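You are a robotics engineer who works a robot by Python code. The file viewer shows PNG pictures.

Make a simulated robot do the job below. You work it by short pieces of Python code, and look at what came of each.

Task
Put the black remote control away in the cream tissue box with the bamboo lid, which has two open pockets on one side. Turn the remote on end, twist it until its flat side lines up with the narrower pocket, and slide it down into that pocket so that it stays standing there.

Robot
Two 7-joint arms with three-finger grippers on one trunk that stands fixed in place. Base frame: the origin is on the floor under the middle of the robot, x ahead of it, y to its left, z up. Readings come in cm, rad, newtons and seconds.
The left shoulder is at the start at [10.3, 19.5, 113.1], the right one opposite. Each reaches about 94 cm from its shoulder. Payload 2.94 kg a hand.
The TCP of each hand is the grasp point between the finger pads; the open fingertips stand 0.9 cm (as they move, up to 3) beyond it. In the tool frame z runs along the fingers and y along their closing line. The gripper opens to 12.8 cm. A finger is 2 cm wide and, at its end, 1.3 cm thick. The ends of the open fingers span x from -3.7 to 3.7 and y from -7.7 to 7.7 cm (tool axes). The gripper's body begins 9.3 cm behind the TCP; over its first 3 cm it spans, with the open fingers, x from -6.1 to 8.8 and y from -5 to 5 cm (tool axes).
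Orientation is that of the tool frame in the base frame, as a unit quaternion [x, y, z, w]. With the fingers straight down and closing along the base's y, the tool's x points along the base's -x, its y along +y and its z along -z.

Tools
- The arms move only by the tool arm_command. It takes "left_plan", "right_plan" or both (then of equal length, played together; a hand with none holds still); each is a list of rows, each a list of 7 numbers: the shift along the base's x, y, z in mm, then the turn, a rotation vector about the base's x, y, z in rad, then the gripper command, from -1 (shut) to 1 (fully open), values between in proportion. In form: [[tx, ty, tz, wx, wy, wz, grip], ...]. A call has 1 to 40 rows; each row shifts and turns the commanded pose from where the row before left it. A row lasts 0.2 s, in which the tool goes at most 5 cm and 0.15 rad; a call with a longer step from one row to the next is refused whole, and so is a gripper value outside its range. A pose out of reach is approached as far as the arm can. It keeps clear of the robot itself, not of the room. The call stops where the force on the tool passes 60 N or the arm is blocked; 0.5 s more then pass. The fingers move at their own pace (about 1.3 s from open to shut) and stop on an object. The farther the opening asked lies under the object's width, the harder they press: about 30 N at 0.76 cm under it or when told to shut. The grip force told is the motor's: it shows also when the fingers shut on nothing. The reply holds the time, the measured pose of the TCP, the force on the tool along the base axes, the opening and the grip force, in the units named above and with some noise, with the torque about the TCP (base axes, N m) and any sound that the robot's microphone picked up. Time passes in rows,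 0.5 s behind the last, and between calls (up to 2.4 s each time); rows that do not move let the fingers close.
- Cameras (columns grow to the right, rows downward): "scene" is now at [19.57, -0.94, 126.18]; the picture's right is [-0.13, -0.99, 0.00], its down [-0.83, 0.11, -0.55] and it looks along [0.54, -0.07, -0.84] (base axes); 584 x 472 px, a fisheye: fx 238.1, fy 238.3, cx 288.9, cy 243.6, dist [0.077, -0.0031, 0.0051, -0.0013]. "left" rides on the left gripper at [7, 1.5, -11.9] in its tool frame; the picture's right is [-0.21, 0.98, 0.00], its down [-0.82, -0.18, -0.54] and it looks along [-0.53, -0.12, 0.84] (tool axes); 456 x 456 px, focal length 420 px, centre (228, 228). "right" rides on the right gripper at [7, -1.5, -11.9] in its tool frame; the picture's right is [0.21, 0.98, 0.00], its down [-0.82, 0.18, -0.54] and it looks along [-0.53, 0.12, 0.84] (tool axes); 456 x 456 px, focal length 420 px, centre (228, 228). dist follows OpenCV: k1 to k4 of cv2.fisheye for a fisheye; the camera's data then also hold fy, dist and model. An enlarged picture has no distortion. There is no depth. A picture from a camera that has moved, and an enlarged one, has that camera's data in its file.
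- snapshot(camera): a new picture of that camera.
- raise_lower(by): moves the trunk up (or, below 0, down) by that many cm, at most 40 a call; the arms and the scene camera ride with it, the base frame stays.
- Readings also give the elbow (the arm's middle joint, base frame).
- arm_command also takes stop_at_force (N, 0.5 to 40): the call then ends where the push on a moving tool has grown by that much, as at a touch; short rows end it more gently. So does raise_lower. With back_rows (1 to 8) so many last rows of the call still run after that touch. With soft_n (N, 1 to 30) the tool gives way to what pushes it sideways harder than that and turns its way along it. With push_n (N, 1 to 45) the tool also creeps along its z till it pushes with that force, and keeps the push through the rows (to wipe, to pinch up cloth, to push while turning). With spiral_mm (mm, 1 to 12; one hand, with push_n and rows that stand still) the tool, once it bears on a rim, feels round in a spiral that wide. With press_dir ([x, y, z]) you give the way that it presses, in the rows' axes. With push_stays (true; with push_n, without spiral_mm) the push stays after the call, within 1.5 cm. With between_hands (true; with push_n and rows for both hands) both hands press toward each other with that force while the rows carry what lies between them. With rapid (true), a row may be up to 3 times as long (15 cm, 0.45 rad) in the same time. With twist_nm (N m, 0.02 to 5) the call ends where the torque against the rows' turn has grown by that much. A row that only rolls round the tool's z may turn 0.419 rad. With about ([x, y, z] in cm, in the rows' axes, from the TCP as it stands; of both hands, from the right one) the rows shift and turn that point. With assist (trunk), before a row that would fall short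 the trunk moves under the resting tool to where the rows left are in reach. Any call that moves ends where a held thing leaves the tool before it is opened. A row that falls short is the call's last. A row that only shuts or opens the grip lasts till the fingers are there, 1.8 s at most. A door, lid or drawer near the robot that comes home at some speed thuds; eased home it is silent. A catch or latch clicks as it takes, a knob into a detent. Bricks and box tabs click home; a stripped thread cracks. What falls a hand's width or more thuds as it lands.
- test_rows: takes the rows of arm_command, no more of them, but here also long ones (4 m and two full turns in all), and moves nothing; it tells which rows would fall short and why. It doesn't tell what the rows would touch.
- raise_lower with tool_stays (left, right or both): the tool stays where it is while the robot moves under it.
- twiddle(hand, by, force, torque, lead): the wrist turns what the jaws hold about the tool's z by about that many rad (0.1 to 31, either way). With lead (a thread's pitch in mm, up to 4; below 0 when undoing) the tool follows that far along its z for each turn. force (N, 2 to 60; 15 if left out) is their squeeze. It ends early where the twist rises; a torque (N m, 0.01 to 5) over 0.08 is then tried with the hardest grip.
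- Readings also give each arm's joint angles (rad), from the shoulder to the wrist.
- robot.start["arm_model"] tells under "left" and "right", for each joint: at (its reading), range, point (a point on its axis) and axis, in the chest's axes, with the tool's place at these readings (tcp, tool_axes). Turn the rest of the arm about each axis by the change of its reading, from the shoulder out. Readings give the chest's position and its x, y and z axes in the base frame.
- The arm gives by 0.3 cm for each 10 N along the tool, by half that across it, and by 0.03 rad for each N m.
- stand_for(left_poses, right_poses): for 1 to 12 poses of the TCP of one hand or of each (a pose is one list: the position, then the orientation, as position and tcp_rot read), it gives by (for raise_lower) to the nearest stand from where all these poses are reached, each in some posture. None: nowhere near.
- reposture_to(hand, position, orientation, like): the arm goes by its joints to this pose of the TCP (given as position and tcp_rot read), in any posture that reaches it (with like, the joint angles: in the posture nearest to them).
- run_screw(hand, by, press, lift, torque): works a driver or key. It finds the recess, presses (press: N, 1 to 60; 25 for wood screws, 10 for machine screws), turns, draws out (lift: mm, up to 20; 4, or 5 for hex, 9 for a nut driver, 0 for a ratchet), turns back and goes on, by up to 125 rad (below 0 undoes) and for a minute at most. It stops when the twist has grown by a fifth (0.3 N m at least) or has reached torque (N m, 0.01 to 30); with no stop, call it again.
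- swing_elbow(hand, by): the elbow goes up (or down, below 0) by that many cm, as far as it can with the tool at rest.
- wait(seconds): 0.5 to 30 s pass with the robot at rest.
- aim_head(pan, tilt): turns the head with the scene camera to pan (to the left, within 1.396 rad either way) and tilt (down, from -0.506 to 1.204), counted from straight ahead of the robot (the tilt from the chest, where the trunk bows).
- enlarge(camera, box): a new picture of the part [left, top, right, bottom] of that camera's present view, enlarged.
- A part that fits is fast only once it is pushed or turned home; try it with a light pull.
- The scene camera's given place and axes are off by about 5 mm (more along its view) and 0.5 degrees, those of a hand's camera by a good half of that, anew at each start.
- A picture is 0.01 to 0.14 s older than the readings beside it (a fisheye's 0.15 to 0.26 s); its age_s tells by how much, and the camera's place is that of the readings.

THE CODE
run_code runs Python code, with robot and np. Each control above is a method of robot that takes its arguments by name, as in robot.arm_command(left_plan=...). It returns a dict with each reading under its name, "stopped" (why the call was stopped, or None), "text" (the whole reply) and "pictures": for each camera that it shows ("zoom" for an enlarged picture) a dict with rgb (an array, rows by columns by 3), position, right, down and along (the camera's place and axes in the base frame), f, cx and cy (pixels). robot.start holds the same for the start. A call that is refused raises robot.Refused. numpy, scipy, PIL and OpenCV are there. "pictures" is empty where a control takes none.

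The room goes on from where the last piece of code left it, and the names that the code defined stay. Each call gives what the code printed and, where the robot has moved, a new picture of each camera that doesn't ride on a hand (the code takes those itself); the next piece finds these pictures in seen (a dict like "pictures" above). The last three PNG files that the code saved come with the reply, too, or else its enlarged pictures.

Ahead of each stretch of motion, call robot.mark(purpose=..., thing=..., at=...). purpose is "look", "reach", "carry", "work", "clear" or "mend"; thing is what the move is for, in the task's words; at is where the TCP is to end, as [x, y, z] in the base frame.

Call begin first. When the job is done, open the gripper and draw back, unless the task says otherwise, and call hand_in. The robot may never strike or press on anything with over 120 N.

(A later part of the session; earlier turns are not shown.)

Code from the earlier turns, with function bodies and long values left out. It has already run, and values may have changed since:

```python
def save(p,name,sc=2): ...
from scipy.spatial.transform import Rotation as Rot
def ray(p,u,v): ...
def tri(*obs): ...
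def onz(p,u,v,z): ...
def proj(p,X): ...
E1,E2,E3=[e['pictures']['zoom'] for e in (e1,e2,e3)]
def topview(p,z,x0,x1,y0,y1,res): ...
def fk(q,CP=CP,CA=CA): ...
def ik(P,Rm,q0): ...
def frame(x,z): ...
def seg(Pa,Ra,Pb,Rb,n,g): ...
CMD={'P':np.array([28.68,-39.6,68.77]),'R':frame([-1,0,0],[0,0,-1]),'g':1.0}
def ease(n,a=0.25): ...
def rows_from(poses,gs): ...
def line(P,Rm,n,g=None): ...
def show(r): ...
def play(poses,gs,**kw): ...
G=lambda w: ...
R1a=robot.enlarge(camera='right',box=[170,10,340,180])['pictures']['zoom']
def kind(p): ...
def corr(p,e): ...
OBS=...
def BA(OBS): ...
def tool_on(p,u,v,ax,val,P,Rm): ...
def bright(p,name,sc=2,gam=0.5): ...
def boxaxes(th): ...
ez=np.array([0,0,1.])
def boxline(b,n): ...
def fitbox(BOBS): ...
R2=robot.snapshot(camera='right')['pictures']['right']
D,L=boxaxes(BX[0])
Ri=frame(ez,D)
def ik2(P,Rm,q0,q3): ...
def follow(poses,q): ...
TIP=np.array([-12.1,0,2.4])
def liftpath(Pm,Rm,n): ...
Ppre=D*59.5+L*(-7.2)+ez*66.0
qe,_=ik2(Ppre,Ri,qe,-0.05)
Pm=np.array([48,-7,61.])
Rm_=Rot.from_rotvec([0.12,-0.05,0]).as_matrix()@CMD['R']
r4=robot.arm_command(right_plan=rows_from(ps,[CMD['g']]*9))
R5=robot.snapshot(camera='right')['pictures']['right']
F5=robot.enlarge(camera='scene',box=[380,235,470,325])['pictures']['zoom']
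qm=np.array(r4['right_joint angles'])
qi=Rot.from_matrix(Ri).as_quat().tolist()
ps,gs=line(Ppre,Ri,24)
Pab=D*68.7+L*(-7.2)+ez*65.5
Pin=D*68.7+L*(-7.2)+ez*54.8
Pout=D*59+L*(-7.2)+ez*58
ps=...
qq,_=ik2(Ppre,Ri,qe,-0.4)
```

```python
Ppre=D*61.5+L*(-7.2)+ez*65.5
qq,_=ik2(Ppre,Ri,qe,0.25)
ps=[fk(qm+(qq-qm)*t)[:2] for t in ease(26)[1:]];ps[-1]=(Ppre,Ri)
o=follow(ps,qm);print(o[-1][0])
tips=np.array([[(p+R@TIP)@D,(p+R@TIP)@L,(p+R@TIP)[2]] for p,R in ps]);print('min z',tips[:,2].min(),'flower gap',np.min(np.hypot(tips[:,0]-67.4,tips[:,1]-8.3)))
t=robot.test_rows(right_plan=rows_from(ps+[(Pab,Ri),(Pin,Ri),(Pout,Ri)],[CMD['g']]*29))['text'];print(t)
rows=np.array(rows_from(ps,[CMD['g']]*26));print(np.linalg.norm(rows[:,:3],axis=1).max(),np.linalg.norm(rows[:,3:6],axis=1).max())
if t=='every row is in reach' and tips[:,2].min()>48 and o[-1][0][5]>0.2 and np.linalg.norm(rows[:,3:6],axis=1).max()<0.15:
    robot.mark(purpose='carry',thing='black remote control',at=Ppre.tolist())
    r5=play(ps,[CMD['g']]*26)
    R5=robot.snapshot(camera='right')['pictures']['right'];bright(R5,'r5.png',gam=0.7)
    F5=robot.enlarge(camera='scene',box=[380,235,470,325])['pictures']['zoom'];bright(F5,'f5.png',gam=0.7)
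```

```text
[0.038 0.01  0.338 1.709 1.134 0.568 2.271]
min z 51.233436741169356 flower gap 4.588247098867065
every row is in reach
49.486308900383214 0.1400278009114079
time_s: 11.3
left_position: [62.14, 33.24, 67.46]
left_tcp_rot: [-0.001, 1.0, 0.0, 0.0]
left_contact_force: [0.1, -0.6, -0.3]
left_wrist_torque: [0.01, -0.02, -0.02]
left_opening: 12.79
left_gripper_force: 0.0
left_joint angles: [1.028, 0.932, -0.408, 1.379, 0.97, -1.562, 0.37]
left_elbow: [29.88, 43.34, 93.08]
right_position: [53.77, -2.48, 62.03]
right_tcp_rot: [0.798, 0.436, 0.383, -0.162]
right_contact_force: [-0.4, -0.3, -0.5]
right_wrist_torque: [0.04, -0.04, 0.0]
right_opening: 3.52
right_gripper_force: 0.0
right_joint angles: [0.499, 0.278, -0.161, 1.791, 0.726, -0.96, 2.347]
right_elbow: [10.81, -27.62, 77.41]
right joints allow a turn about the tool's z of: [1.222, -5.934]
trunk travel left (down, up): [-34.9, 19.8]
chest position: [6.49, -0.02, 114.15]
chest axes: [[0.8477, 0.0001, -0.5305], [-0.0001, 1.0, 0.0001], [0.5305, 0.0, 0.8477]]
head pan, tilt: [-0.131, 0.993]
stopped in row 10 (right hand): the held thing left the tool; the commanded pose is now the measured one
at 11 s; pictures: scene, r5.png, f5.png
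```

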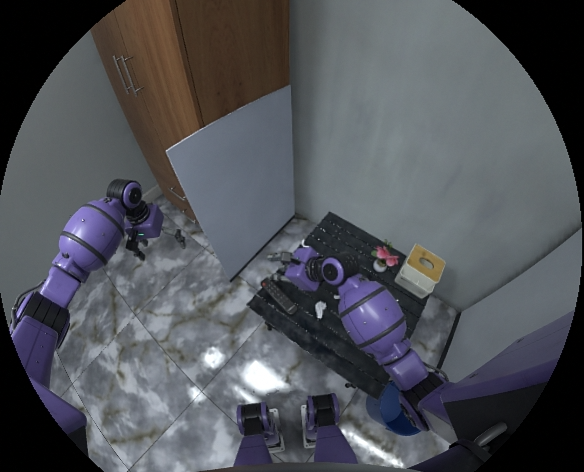

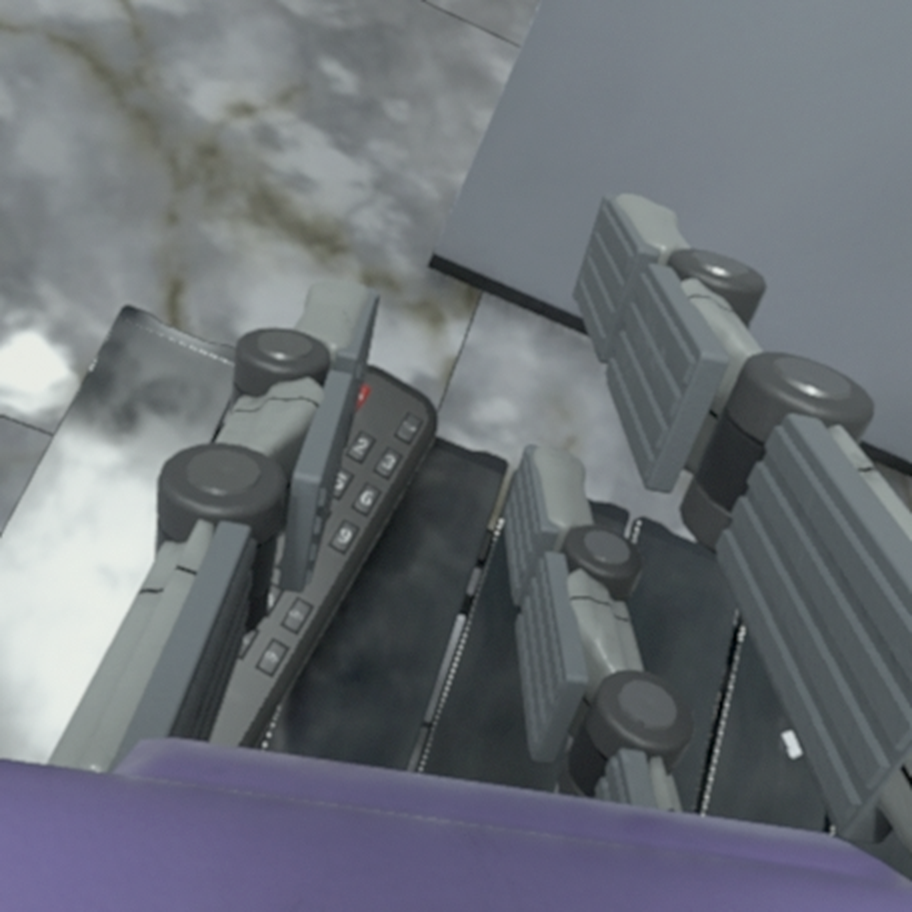

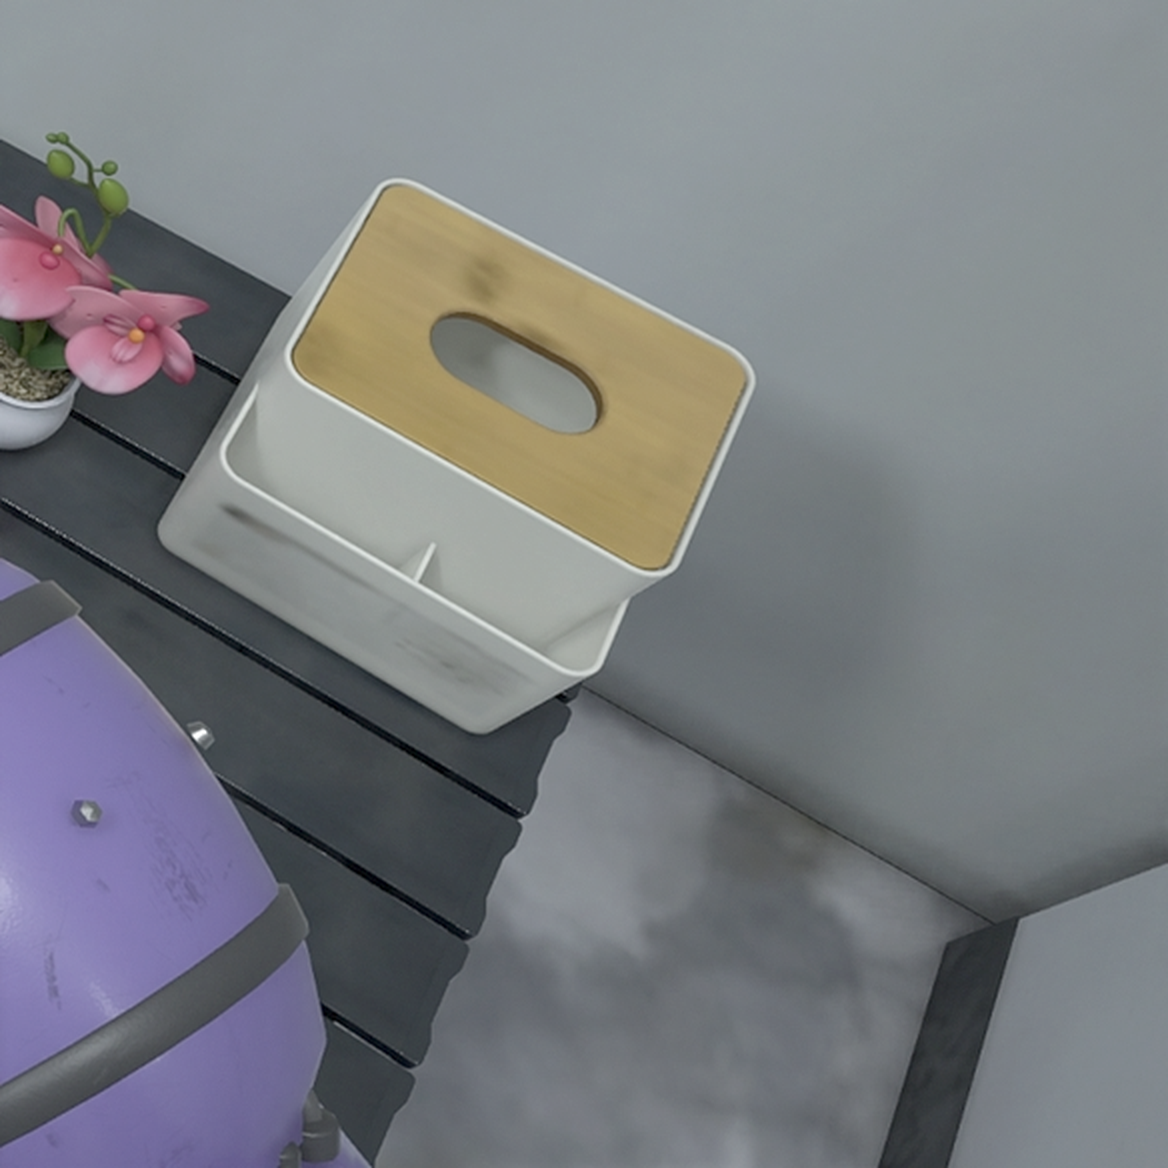

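```python
P5=np.array(r5['right_position']);Rm5=Rot.from_quat(r5['right_tcp_rot']).as_matrix()
CMD.update(P=P5,R=Rm5)
G1=robot.enlarge(camera='scene',box=[250,268,306,324])['pictures']['zoom'];bright(G1,'g1.png',gam=0.55)
G2=robot.enlarge(camera='right',box=[90,170,300,380])['pictures']['zoom'];bright(G2,'g2.png',gam=0.55)
G3=robot.enlarge(camera='scene',box=[258,230,314,286])['pictures']['zoom'];bright(G3,'g3.png',gam=0.7)
```

```text
at 11 s; pictures: g1.png, g2.png, g3.png
```

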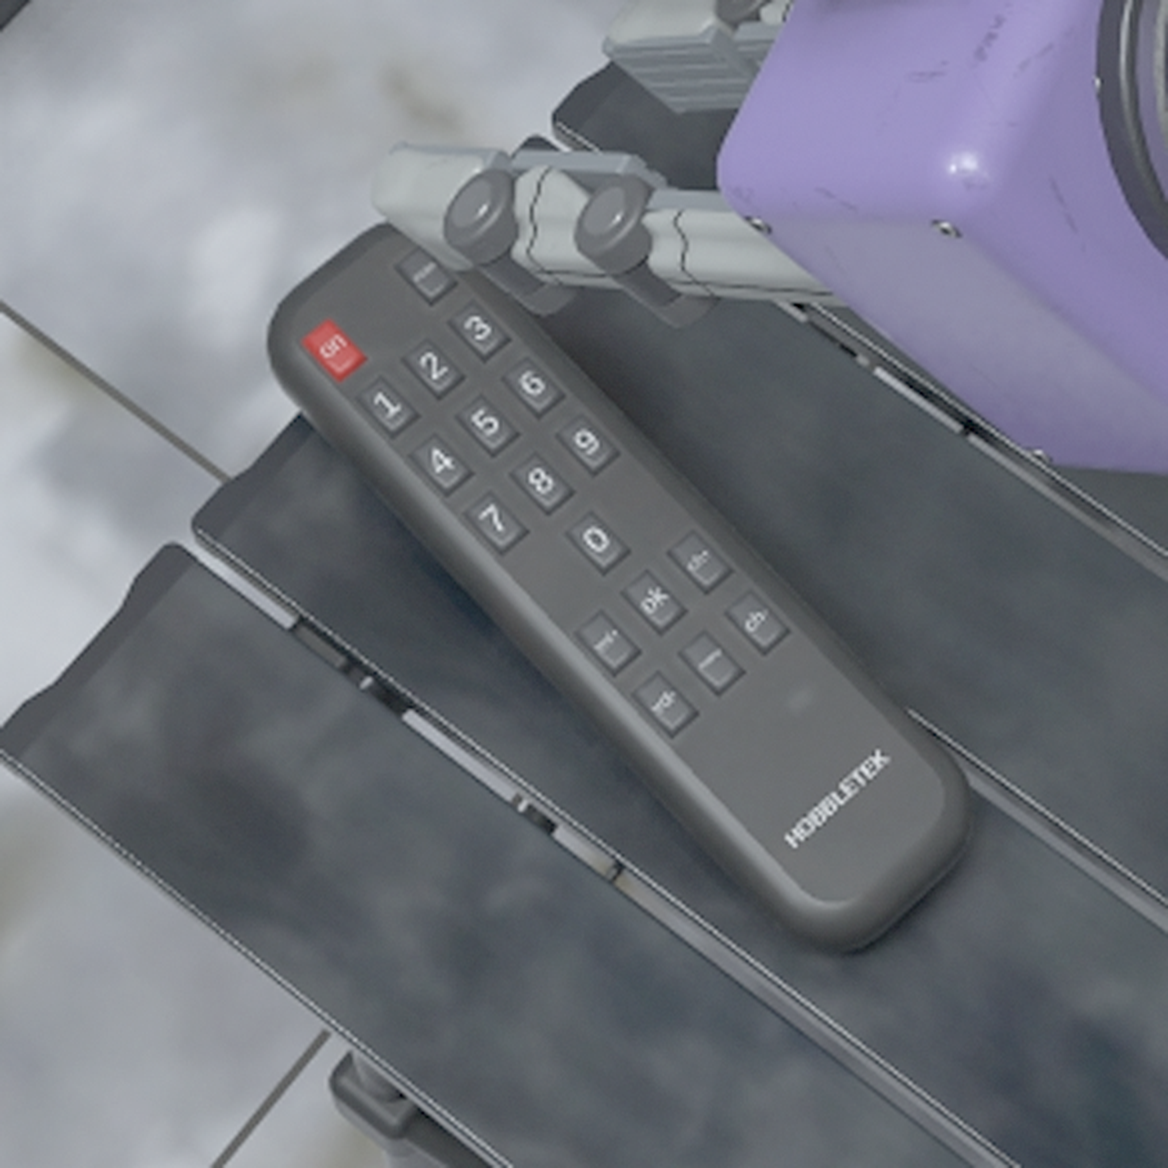

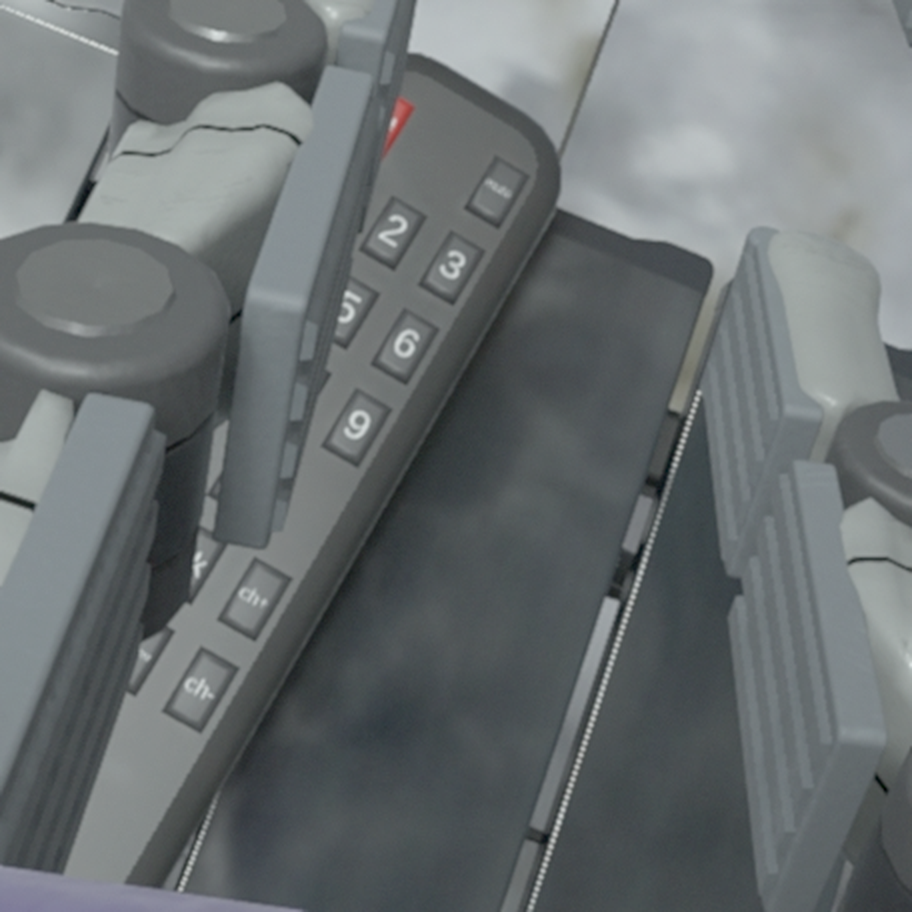

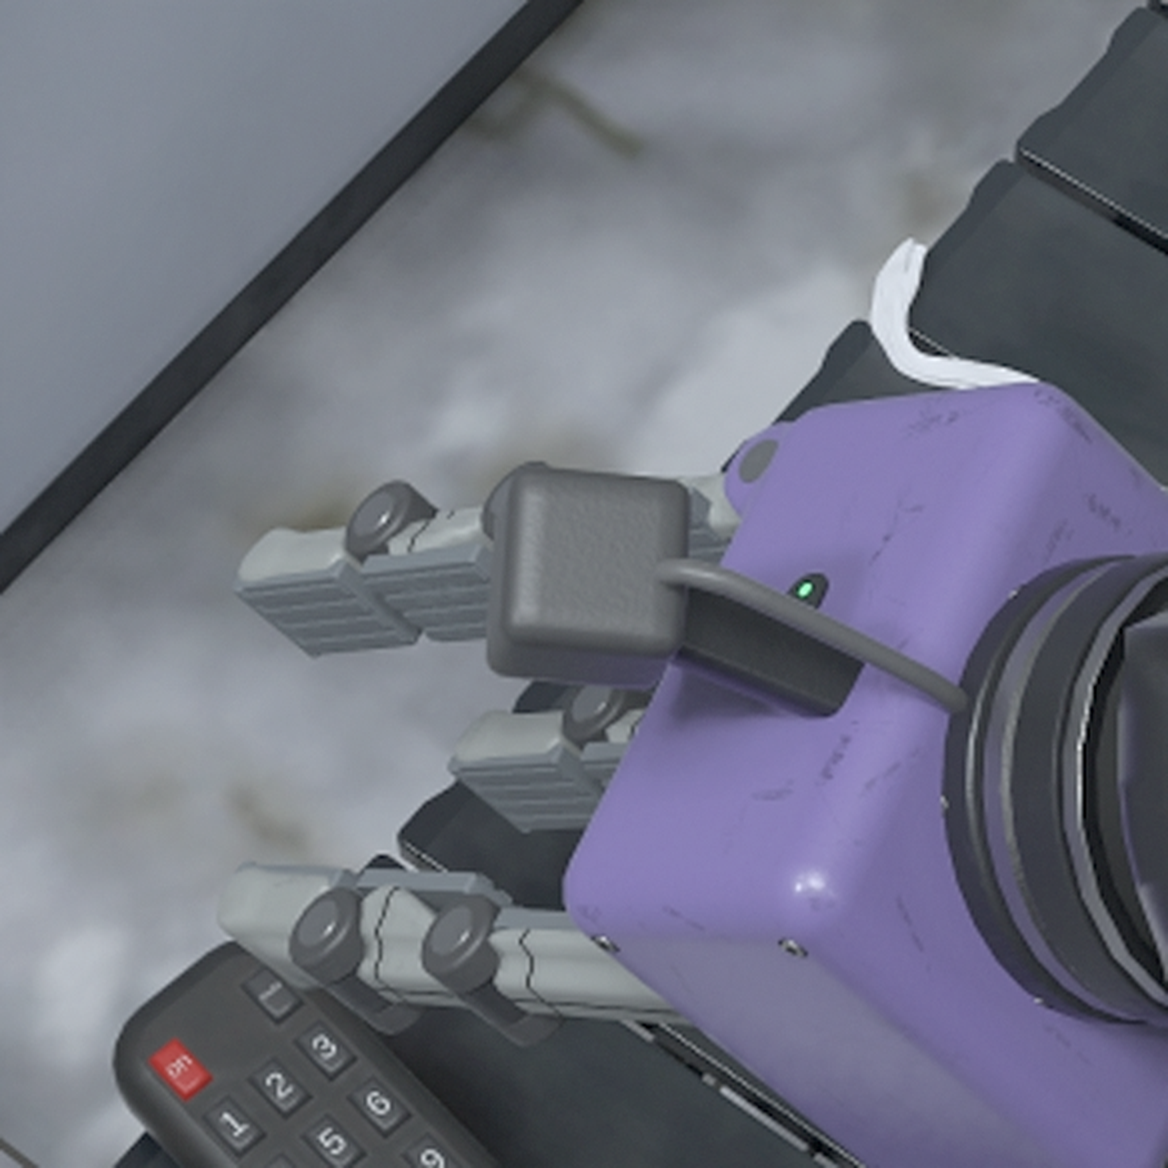

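```python
OBS.update({'n_mute':[(G1,424,273),(G2,498,188)],'n_2':[(G1,433,366),(G2,393,230)],'n_3':[(G1,479,328),(G2,453,265)],'n_6':[(G1,532,385),(G2,406,344)],'n_9':[(G1,587,443),(G2,357,425)],'n_chp':[(G1,700,560),(G2,254,597)],'n_chm':[(G1,756,620),(G2,200,689)],
'f1a':[(G3,238,585),(R5,606,199)],'f1b':[(G3,316,657),(R5,574,297)],'f2a':[(G3,450,768),(G2,752,238)],'th':[(G3,245,864),(R5,379,294)],'f1c':[(G3,343,578),(R5,638,255)],'f1d':[(G3,420,640),(R5,603,362)]})
OBS['p5'].append((R5,787,749))
X,C=BA(OBS)
for n in ['f1a','f1b','f2a','th','f1c','f1d']: print(n,(X[n]-P5)@Rm5)
# cross-section of the remote from silhouette rays
def section(org,ax,obs):
    ax=ax/np.linalg.norm(ax);sd=np.cross(ez,ax);out=[]
    for p,u,v in obs:
        o,d=ray(C(p),u/2,v/2);t=(43.3-o[2])/d[2];q=o+d*t-org
        print('along %.1f side %.2f at z43.3, slope dside/dz %.2f'%(q@ax,q@sd,(d@sd)/d[2]))
a0=X['2']-X['logo'];a0[2]=0
section(X['2'],a0,[(E2,560,452),(E2,560,680),(E2,560,626),(R1a,298,255),(R1a,165,900),(R1a,745,300),(R1a,553,900),(R2,349,230),(R2,625,240),(R2,480,660),(R2,280,690)])
a1=X['n_3']-X['n_chm'];a1[2]=0
section(X['n_2'],a1,[(G1,300,413),(G1,905,711),(G1,600,733),(G1,650,732),(G2,555,210),(G2,220,788),(G2,322,572)])
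```

```text
cost 101.11302517437151 76 scene [ 0.523 -2.083  1.039 -0.013 -0.003 -0.001] hand [-0.437  0.51  -0.14   0.009  0.008 -0.009]
on [55.06  -2.221 45.441] [0.089 0.094 0.122] [[0.3, 0.1], [0.8, -0.4], [-1.0, -1.2], [0.8, -0.7]]
mute [57.31  -2.672 45.518] [0.091 0.097 0.171] [[-0.3, 0.4], [-0.5, 0.1], [0.6, -0.4]]
2 [55.88  -4.055 45.345] [0.086 0.095 0.14 ] [[-0.1, -0.1], [0.1, 0.0], [0.1, 0.2]]
3 [57.015 -4.271 45.359] [0.087 0.096 0.147] [[-0.1, 0.1], [-0.5, 0.7], [0.4, 0.2]]
5 [55.564 -5.62  45.242] [0.083 0.094 0.128] [[0.2, 0.0], [-0.3, 0.6], [-0.0, 0.2]]
6 [56.707 -5.875 45.208] [0.083 0.094 0.132] [[0.1, -0.0], [-0.4, 0.9], [0.3, 0.4]]
8 [55.252 -7.241 45.155] [0.081 0.088 0.106] [[0.5, 0.3], [-0.2, 0.4], [0.2, 0.5], [-0.7, 1.1]]
9 [56.394 -7.475 45.157] [0.081 0.093 0.123] [[0.2, 0.0], [-0.3, 0.9], [0.2, 0.4]]
0 [54.928 -8.846 45.055] [0.079 0.091 0.116] [[0.3, 0.0], [-0.4, 1.0], [0.1, 0.4]]
ok [ 54.608 -10.476  44.998] [0.077 0.089 0.113] [[0.3, -0.1], [-0.1, 0.6], [0.0, 0.4]]
logo [ 53.549 -15.592  44.665] [0.072 0.085 0.112] [[-0.1, 0.1], [-0.2, 0.4], [0.4, 0.1]]
pa [ 47.022 -18.295  43.474] [0.081 0.084 0.127] [[-0.0, -0.0], [0.0, -0.0]]
pb [ 47.564 -17.469  43.247] [0.08  0.083 0.115] [[0.0, -0.1], [0.0, 0.1], [0.1, 0.2]]
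pc [ 58.051 -14.295  43.233] [0.072 0.089 0.122] [[-0.6, -0.3], [0.3, -1.3], [-0.1, -0.2]]
pd [ 54.589 -23.561  43.316] [0.067 0.075 0.128] [[-0.8, -0.3], [-0.2, -1.0], [-0.7, -0.0]]
s1 [ 56.437 -28.236  43.169] [0.069 0.102 0.141] [[-0.0, -0.0], [-0.1, 0.1]]
s2 [ 56.998 -29.015  43.326] [0.069 0.103 0.141] [[0.1, 0.1], [0.2, -0.3]]
p5 [ 67.044 -16.58   43.589] [0.097 0.075 0.158] [[0.3, -0.9], [1.0, 0.7], [-0.8, -2.0], [0.8, 1.3]]
p4 [ 41.725 -15.065  43.248] [0.096 0.09  0.197] [[0.0, -0.1], [0.1, -0.1]]
pap1 [ 46.144 -43.964  43.829] [0.123 0.091 0.198] [[0.7, -1.3], [0.7, -0.7]]
pap2 [ 40.867 -32.424  43.702] [0.109 0.094 0.211] [[-0.0, 0.1], [-0.1, 0.2]]
divb [ 47.813 -54.837  48.617] [0.158 0.12  0.212] [[-0.5, 0.6], [-0.5, 0.4]]
d1 [ 62.296 -30.213  42.987] [0.082 0.087 0.153] [[-0.7, 0.2], [-0.5, -0.5], [-0.4, -0.6]]
d2 [ 60.183 -32.789  42.874] [0.073 0.112 0.144] [[-0.1, -0.0], [-0.1, 0.2]]
d3 [ 64.996 -29.8    43.171] [0.13  0.091 0.221] [[0.1, -0.1], [0.2, -0.2]]
n_mute [57.802  1.136 45.498] [0.134 0.111 0.282] [[0.9, 1.0], [0.6, -1.1]]
n_2 [55.799  1.122 45.515] [0.117 0.11  0.252] [[1.0, 0.9], [0.4, -1.1]]
n_3 [56.456  0.157 45.613] [0.124 0.106 0.275] [[0.7, 0.5], [0.2, -0.7]]
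n_6 [55.185 -0.763 45.487] [0.115 0.102 0.265] [[0.5, 0.3], [0.1, -0.5]]
n_9 [53.895 -1.691 45.396] [0.107 0.099 0.25 ] [[-0.2, -0.1], [-0.0, 0.1]]
n_chp [51.315 -3.57  45.21 ] [0.095 0.094 0.22 ] [[-1.3, -0.2], [0.2, 1.0]]
n_chm [50.024 -4.512 45.079] [0.091 0.093 0.207] [[-1.0, -0.0], [0.2, 0.7]]
f1a [58.047  0.47  61.963] [0.127 0.101 0.159] [[0.4, -1.7], [-2.0, 0.2]]
f1b [57.375 -0.68  60.387] [0.141 0.098 0.209] [[0.2, -2.2], [-2.5, 0.7]]
f2a [56.59  -2.776 56.939] [0.157 0.092 0.298] [[0.3, 0.7], [0.3, -0.3]]
th [53.874  0.887 59.807] [0.114 0.103 0.162] [[-0.3, -0.7], [-0.7, 0.7]]
f1c [57.019 -1.296 63.529] [0.136 0.097 0.179] [[0.1, -0.3], [-0.3, 0.0]]
f1d [56.589 -2.442 61.807] [0.171 0.094 0.272] [[-0.1, 0.8], [0.9, -0.2]]
f1a [3.032 1.829 3.803]
f1b [0.969 1.811 3.836]
f2a [-3.08   2.097  4.48 ]
th [ 0.287 -1.992  3.498]
f1c [2.865 2.106 1.248]
f1d [0.773 2.274 1.494]
along -4.8 side -2.85 at z43.3, slope dside/dz 0.44
along -5.0 side 2.07 at z43.3, slope dside/dz 0.38
along -5.0 side 0.93 at z43.3, slope dside/dz 0.40
along 1.1 side 2.17 at z43.3, slope dside/dz 0.04
along -6.5 side 2.08 at z43.3, slope dside/dz 0.04
along 1.7 side -2.52 at z43.3, slope dside/dz 0.22
along -5.4 side -2.52 at z43.3, slope dside/dz 0.22
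along 0.0 side 2.27 at z43.3, slope dside/dz -0.06
along 1.0 side -2.64 at z43.3, slope dside/dz 0.27
along -10.0 side -2.58 at z43.3, slope dside/dz 0.27
along -12.2 side 2.16 at z43.3, slope dside/dz -0.05
along 1.9 side 2.14 at z43.3, slope dside/dz 0.19
along -10.9 side -2.46 at z43.3, slope dside/dz 0.24
along -7.1 side 2.14 at z43.3, slope dside/dz 0.19
along -7.8 side 1.42 at z43.3, slope dside/dz 0.20
along 2.6 side -2.32 at z43.3, slope dside/dz 0.05
along -9.1 side -2.28 at z43.3, slope dside/dz 0.05
along -5.2 side -1.95 at z43.3, slope dside/dz 0.04
at 11 s; pictures: none, as the robot has not moved
```

```python
for p in (R5,G2,G1): print({k:v for k,v in p.items() if k!='rgb'})
r6=robot.wait(seconds=0.5);show(r6)
P6=np.array(r6['right_position']);Rm6=Rot.from_quat(r6['right_tcp_rot']).as_matrix()
R6=robot.snapshot(camera='right')['pictures']['right'];bright(R6,'r6.png',gam=0.7)
G1n=robot.enlarge(camera='scene',box=[250,268,306,324])['pictures']['zoom']
G2n=robot.enlarge(camera='right',box=[90,170,300,380])['pictures']['zoom'];bright(G2n,'g2.png',gam=0.55)
G3n=robot.enlarge(camera='scene',box=[258,230,314,286])['pictures']['zoom'];bright(G3n,'g3.png',gam=0.7)
for p in (R6,G2n,G1n): print({k:v for k,v in p.items() if k!='rgb'})
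```

```text
{'position': array([49.29, -4.7 , 75.13]), 'right': array([ 0.872, -0.43 ,  0.234]), 'down': array([-0.373, -0.893, -0.253]), 'along': array([ 0.318,  0.133, -0.939]), 'f': 420.5, 'cx': 228.0, 'cy': 228.0, 'age_s': 0.028}
{'position': array([49.29, -4.7 , 75.13]), 'right': array([ 0.872, -0.43 ,  0.234]), 'down': array([-0.373, -0.893, -0.253]), 'along': array([ 0.318,  0.133, -0.939]), 'f': 913.0, 'cx': 299.7, 'cy': 125.9, 'age_s': 0.028}
{'position': array([ 19.55,  -0.95, 126.2 ]), 'right': array([-0.131, -0.991, -0.   ]), 'down': array([-0.83 ,  0.11 , -0.547]), 'along': array([ 0.542, -0.072, -0.837]), 'f': 2178.6, 'cx': 395.7, 'cy': -201.3, 'age_s': 0.207}
stopped None
time_s 11.8
right_position [53.77, -2.48, 62.04]
right_tcp_rot [0.797, 0.437, 0.384, -0.163]
right_contact_force [0.1, -0.5, 0.0]
right_wrist_torque [0.0, 0.02, 0.02]
right_opening 3.52
right_gripper_force 0.1
right_joint angles [0.497, 0.278, -0.161, 1.792, 0.724, -0.958, 2.347]
right_elbow [10.81, -27.62, 77.41]
chest position [6.5, -0.01, 114.15]
{'position': array([49.28, -4.69, 75.13]), 'right': array([ 0.871, -0.431,  0.235]), 'down': array([-0.373, -0.893, -0.252]), 'along': array([ 0.319,  0.132, -0.939]), 'f': 420.5, 'cx': 228.0, 'cy': 228.0, 'age_s': 0.038}
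{'position': array([49.28, -4.69, 75.13]), 'right': array([ 0.871, -0.431,  0.235]), 'down': array([-0.373, -0.893, -0.252]), 'along': array([ 0.319,  0.132, -0.939]), 'f': 913.0, 'cx': 299.7, 'cy': 125.9, 'age_s': 0.038}
{'position': array([ 19.56,  -0.94, 126.2 ]), 'right': array([-0.131, -0.991,  0.   ]), 'down': array([-0.83 ,  0.11 , -0.547]), 'along': array([ 0.542, -0.072, -0.837]), 'f': 2178.6, 'cx': 395.7, 'cy': -201.3, 'age_s': 0.184}
at 12 s; pictures: scene, r6.png, g2.png, g3.png
```

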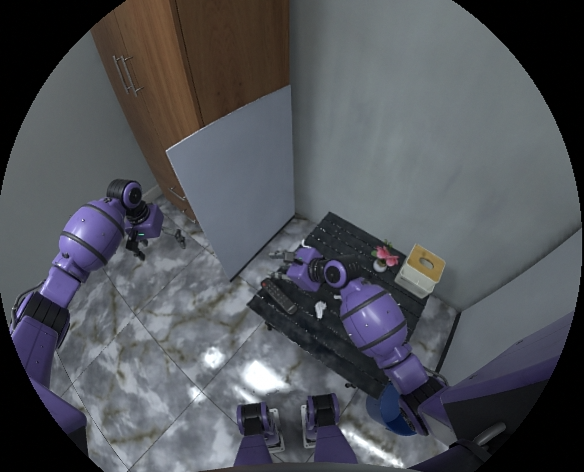

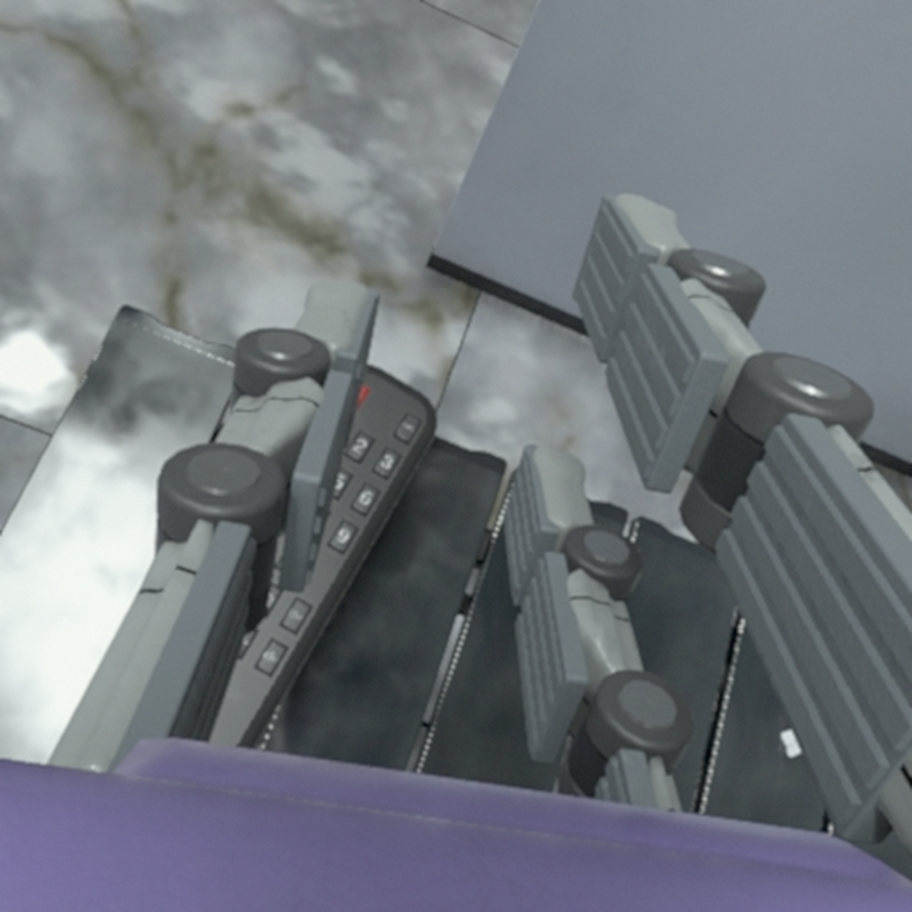

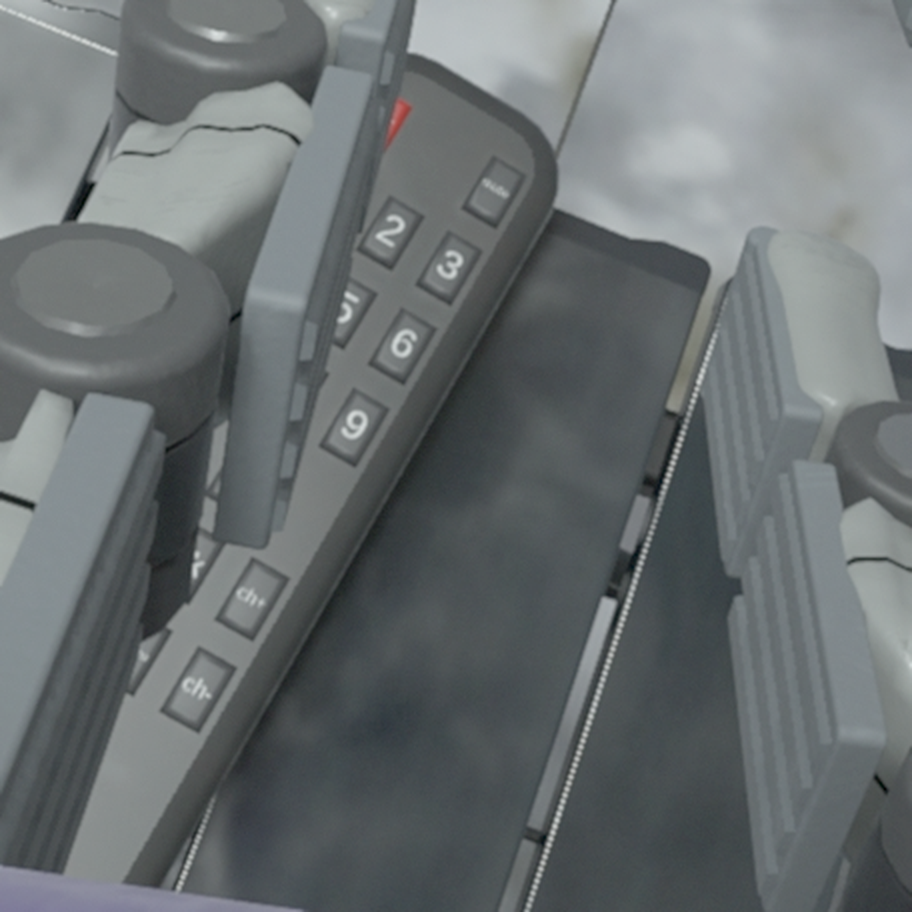

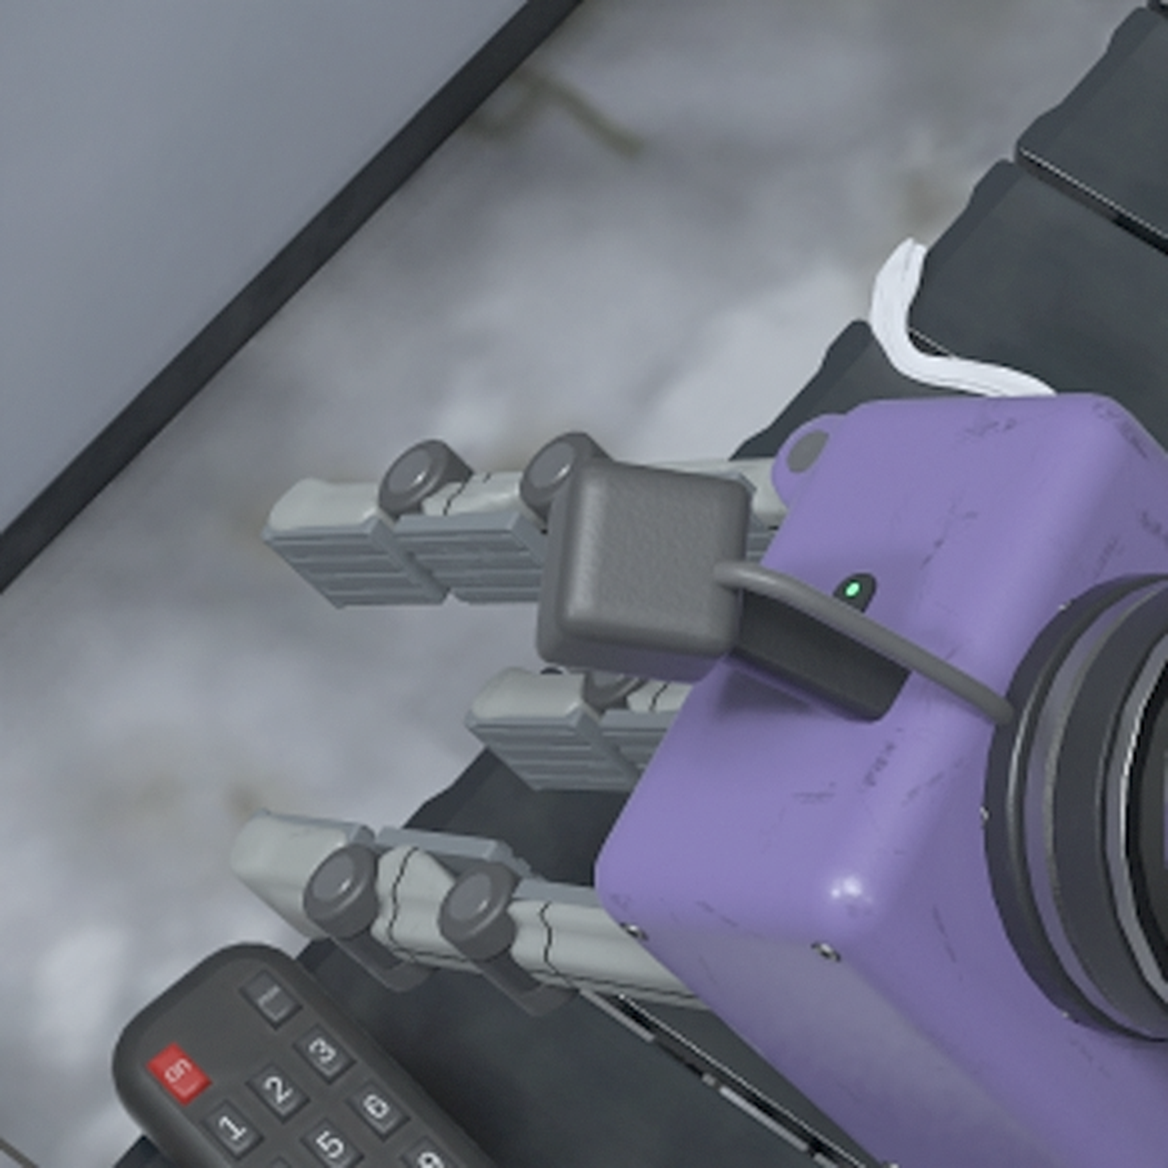

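```python
OBS.update({'n_mute':[(G3n,270,997),(G2n,495,188)],'n_2':[(G3n,278,1089),(G2n,390,230)],'n_3':[(G3n,323,1049),(G2n,450,265)],'n_6':[(G3n,377,1105),(G2n,404,344)],
'f1a':[(G3n,265,534),(R6,606,199)],'f1b':[(G3n,338,608),(R6,574,297)],'f2a':[(G3n,467,724),(G2n,752,238)],'th':[(G3n,264,811),(R6,379,294)],'f1c':[(G3n,373,534),(R6,638,255)],'f1d':[(G3n,443,600),(R6,603,362)]})
for n in ('n_9','n_chp','n_chm'): del OBS[n]
OBS['p5'][-1]=(R6,785,748)
X,C=BA(OBS)
for n in ['f1a','f1b','f2a','th','f1c','f1d']: print(n,(X[n]-P6)@Rm6)
a0=X['2']-X['logo'];a0[2]=0
section(X['2'],a0,[(E2,560,452),(E2,560,680),(E2,560,626),(R1a,298,255),(R1a,165,900),(R1a,745,300),(R1a,553,900),(R2,349,230),(R2,625,240),(R2,480,660),(R2,280,690)])
bright(G1n,'g1.png',gam=0.55)
```

```text
cost 21.01044468903153 73 scene [ 0.144 -0.366  0.578  0.008 -0.001  0.001] hand [ 0.042  0.125 -0.318  0.003 -0.002 -0.004]
on [55.391 -2.023 44.813] [0.089 0.098 0.119] [[0.2, 0.0], [0.5, -0.2], [-0.5, -0.6], [0.4, -0.4]]
mute [57.71  -2.511 44.851] [0.09  0.101 0.164] [[-0.1, 0.2], [-0.3, 0.1], [0.2, -0.2]]
2 [56.213 -3.898 44.786] [0.086 0.098 0.136] [[-0.1, -0.2], [0.2, -0.1], [0.2, 0.2]]
3 [57.376 -4.125 44.804] [0.086 0.099 0.143] [[0.0, 0.0], [-0.3, 0.4], [0.1, 0.2]]
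5 [55.87  -5.475 44.761] [0.083 0.097 0.125] [[0.1, 0.0], [-0.2, 0.3], [0.0, 0.1]]
6 [57.035 -5.741 44.735] [0.083 0.098 0.13 ] [[0.1, -0.0], [-0.2, 0.5], [0.0, 0.2]]
8 [55.53  -7.107 44.728] [0.08  0.091 0.105] [[0.3, 0.3], [-0.1, 0.0], [0.1, 0.2], [-0.5, 0.7]]
9 [56.694 -7.35  44.745] [0.08  0.096 0.121] [[0.2, 0.0], [-0.2, 0.4], [-0.0, 0.2]]
0 [55.185 -8.719 44.687] [0.078 0.093 0.114] [[0.1, 0.1], [-0.3, 0.5], [0.1, 0.2]]
ok [ 54.842 -10.356  44.672] [0.077 0.092 0.112] [[0.1, -0.1], [0.0, 0.2], [-0.0, 0.2]]
logo [ 53.723 -15.482  44.444] [0.072 0.087 0.111] [[-0.2, 0.0], [-0.1, 0.1], [0.4, 0.0]]
pa [ 47.101 -18.139  43.321] [0.082 0.086 0.126] [[-0.0, -0.0], [0.0, -0.1]]
pb [ 47.651 -17.311  43.084] [0.081 0.085 0.115] [[-0.1, -0.1], [-0.1, 0.2], [0.3, 0.3]]
pc [ 58.294 -14.204  42.986] [0.072 0.091 0.121] [[-0.4, -0.4], [0.4, -1.2], [-0.3, -0.1]]
pd [ 54.71  -23.473  43.212] [0.067 0.076 0.128] [[-0.6, -0.3], [0.0, -0.8], [-0.5, 0.1]]
s1 [ 56.525 -28.218  43.073] [0.069 0.103 0.141] [[-0.0, -0.0], [-0.0, 0.1]]
s2 [ 57.085 -29.005  43.236] [0.069 0.104 0.141] [[0.1, 0.1], [0.2, -0.3]]
p5 [ 67.344 -16.562  43.463] [0.098 0.076 0.158] [[0.9, -0.4], [0.9, 0.5], [-0.3, -1.2], [0.2, 0.2]]
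p4 [ 41.785 -14.876  43.063] [0.097 0.092 0.199] [[0.0, -0.2], [0.2, -0.4]]
pap1 [ 46.208 -43.979  43.476] [0.127 0.092 0.202] [[0.4, -0.8], [0.4, -0.4]]
pap2 [ 40.886 -32.287  43.459] [0.111 0.094 0.214] [[-0.1, 0.3], [-0.3, 0.4]]
divb [ 47.847 -55.027  48.25 ] [0.164 0.123 0.216] [[-0.4, 0.5], [-0.4, 0.3]]
d1 [ 62.483 -30.217  42.919] [0.083 0.087 0.153] [[0.1, 0.3], [-0.2, 0.1], [-0.2, -0.3]]
d2 [ 60.261 -32.827  42.799] [0.073 0.112 0.144] [[-0.0, -0.0], [-0.0, 0.1]]
d3 [ 65.309 -29.849  43.019] [0.135 0.093 0.223] [[-0.0, 0.0], [-0.0, 0.0]]
n_mute [58.404  1.426 44.357] [0.137 0.114 0.285] [[-0.4, -0.4], [-0.2, 0.5]]
n_2 [56.313  1.42  44.456] [0.119 0.113 0.253] [[-0.1, -0.0], [-0.0, 0.1]]
n_3 [57.026  0.433 44.508] [0.126 0.109 0.274] [[0.2, 0.1], [0.1, -0.2]]
n_6 [55.701 -0.531 44.449] [0.116 0.105 0.261] [[0.3, 0.2], [0.0, -0.3]]
f1a [58.082  0.191 62.973] [0.132 0.103 0.16 ] [[-0.1, 0.6], [0.6, -0.1]]
f1b [57.397 -0.889 61.499] [0.146 0.101 0.207] [[-0.0, -0.7], [-0.7, 0.3]]
f2a [56.336 -2.907 58.713] [0.148 0.093 0.261] [[0.6, 0.7], [0.3, -0.5]]
th [54.107  0.713 60.744] [0.115 0.105 0.156] [[-0.3, -0.5], [-0.4, 0.5]]
f1c [56.702 -1.597 64.915] [0.142 0.099 0.181] [[0.0, -0.0], [-0.0, 0.0]]
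f1d [56.219 -2.631 63.386] [0.176 0.096 0.269] [[-0.0, -0.4], [-0.4, 0.2]]
f1a [3.624 2.104 3.006]
f1b [1.673 2.04  3.003]
f2a [-1.925  2.097  3.12 ]
th [ 0.955 -1.626  2.904]
f1c [3.621 2.128 0.028]
f1d [1.721 2.199 0.183]
along -4.8 side -2.72 at z43.3, slope dside/dz 0.47
along -5.1 side 2.25 at z43.3, slope dside/dz 0.41
along -5.0 side 1.11 at z43.3, slope dside/dz 0.42
along 1.2 side 2.25 at z43.3, slope dside/dz 0.03
along -6.4 side 2.14 at z43.3, slope dside/dz 0.04
along 1.8 side -2.43 at z43.3, slope dside/dz 0.22
along -5.3 side -2.47 at z43.3, slope dside/dz 0.22
along 0.2 side 2.33 at z43.3, slope dside/dz -0.06
along 1.2 side -2.55 at z43.3, slope dside/dz 0.27
along -9.8 side -2.54 at z43.3, slope dside/dz 0.27
along -12.0 side 2.18 at z43.3, slope dside/dz -0.05
at 12 s; pictures: g1.png
```

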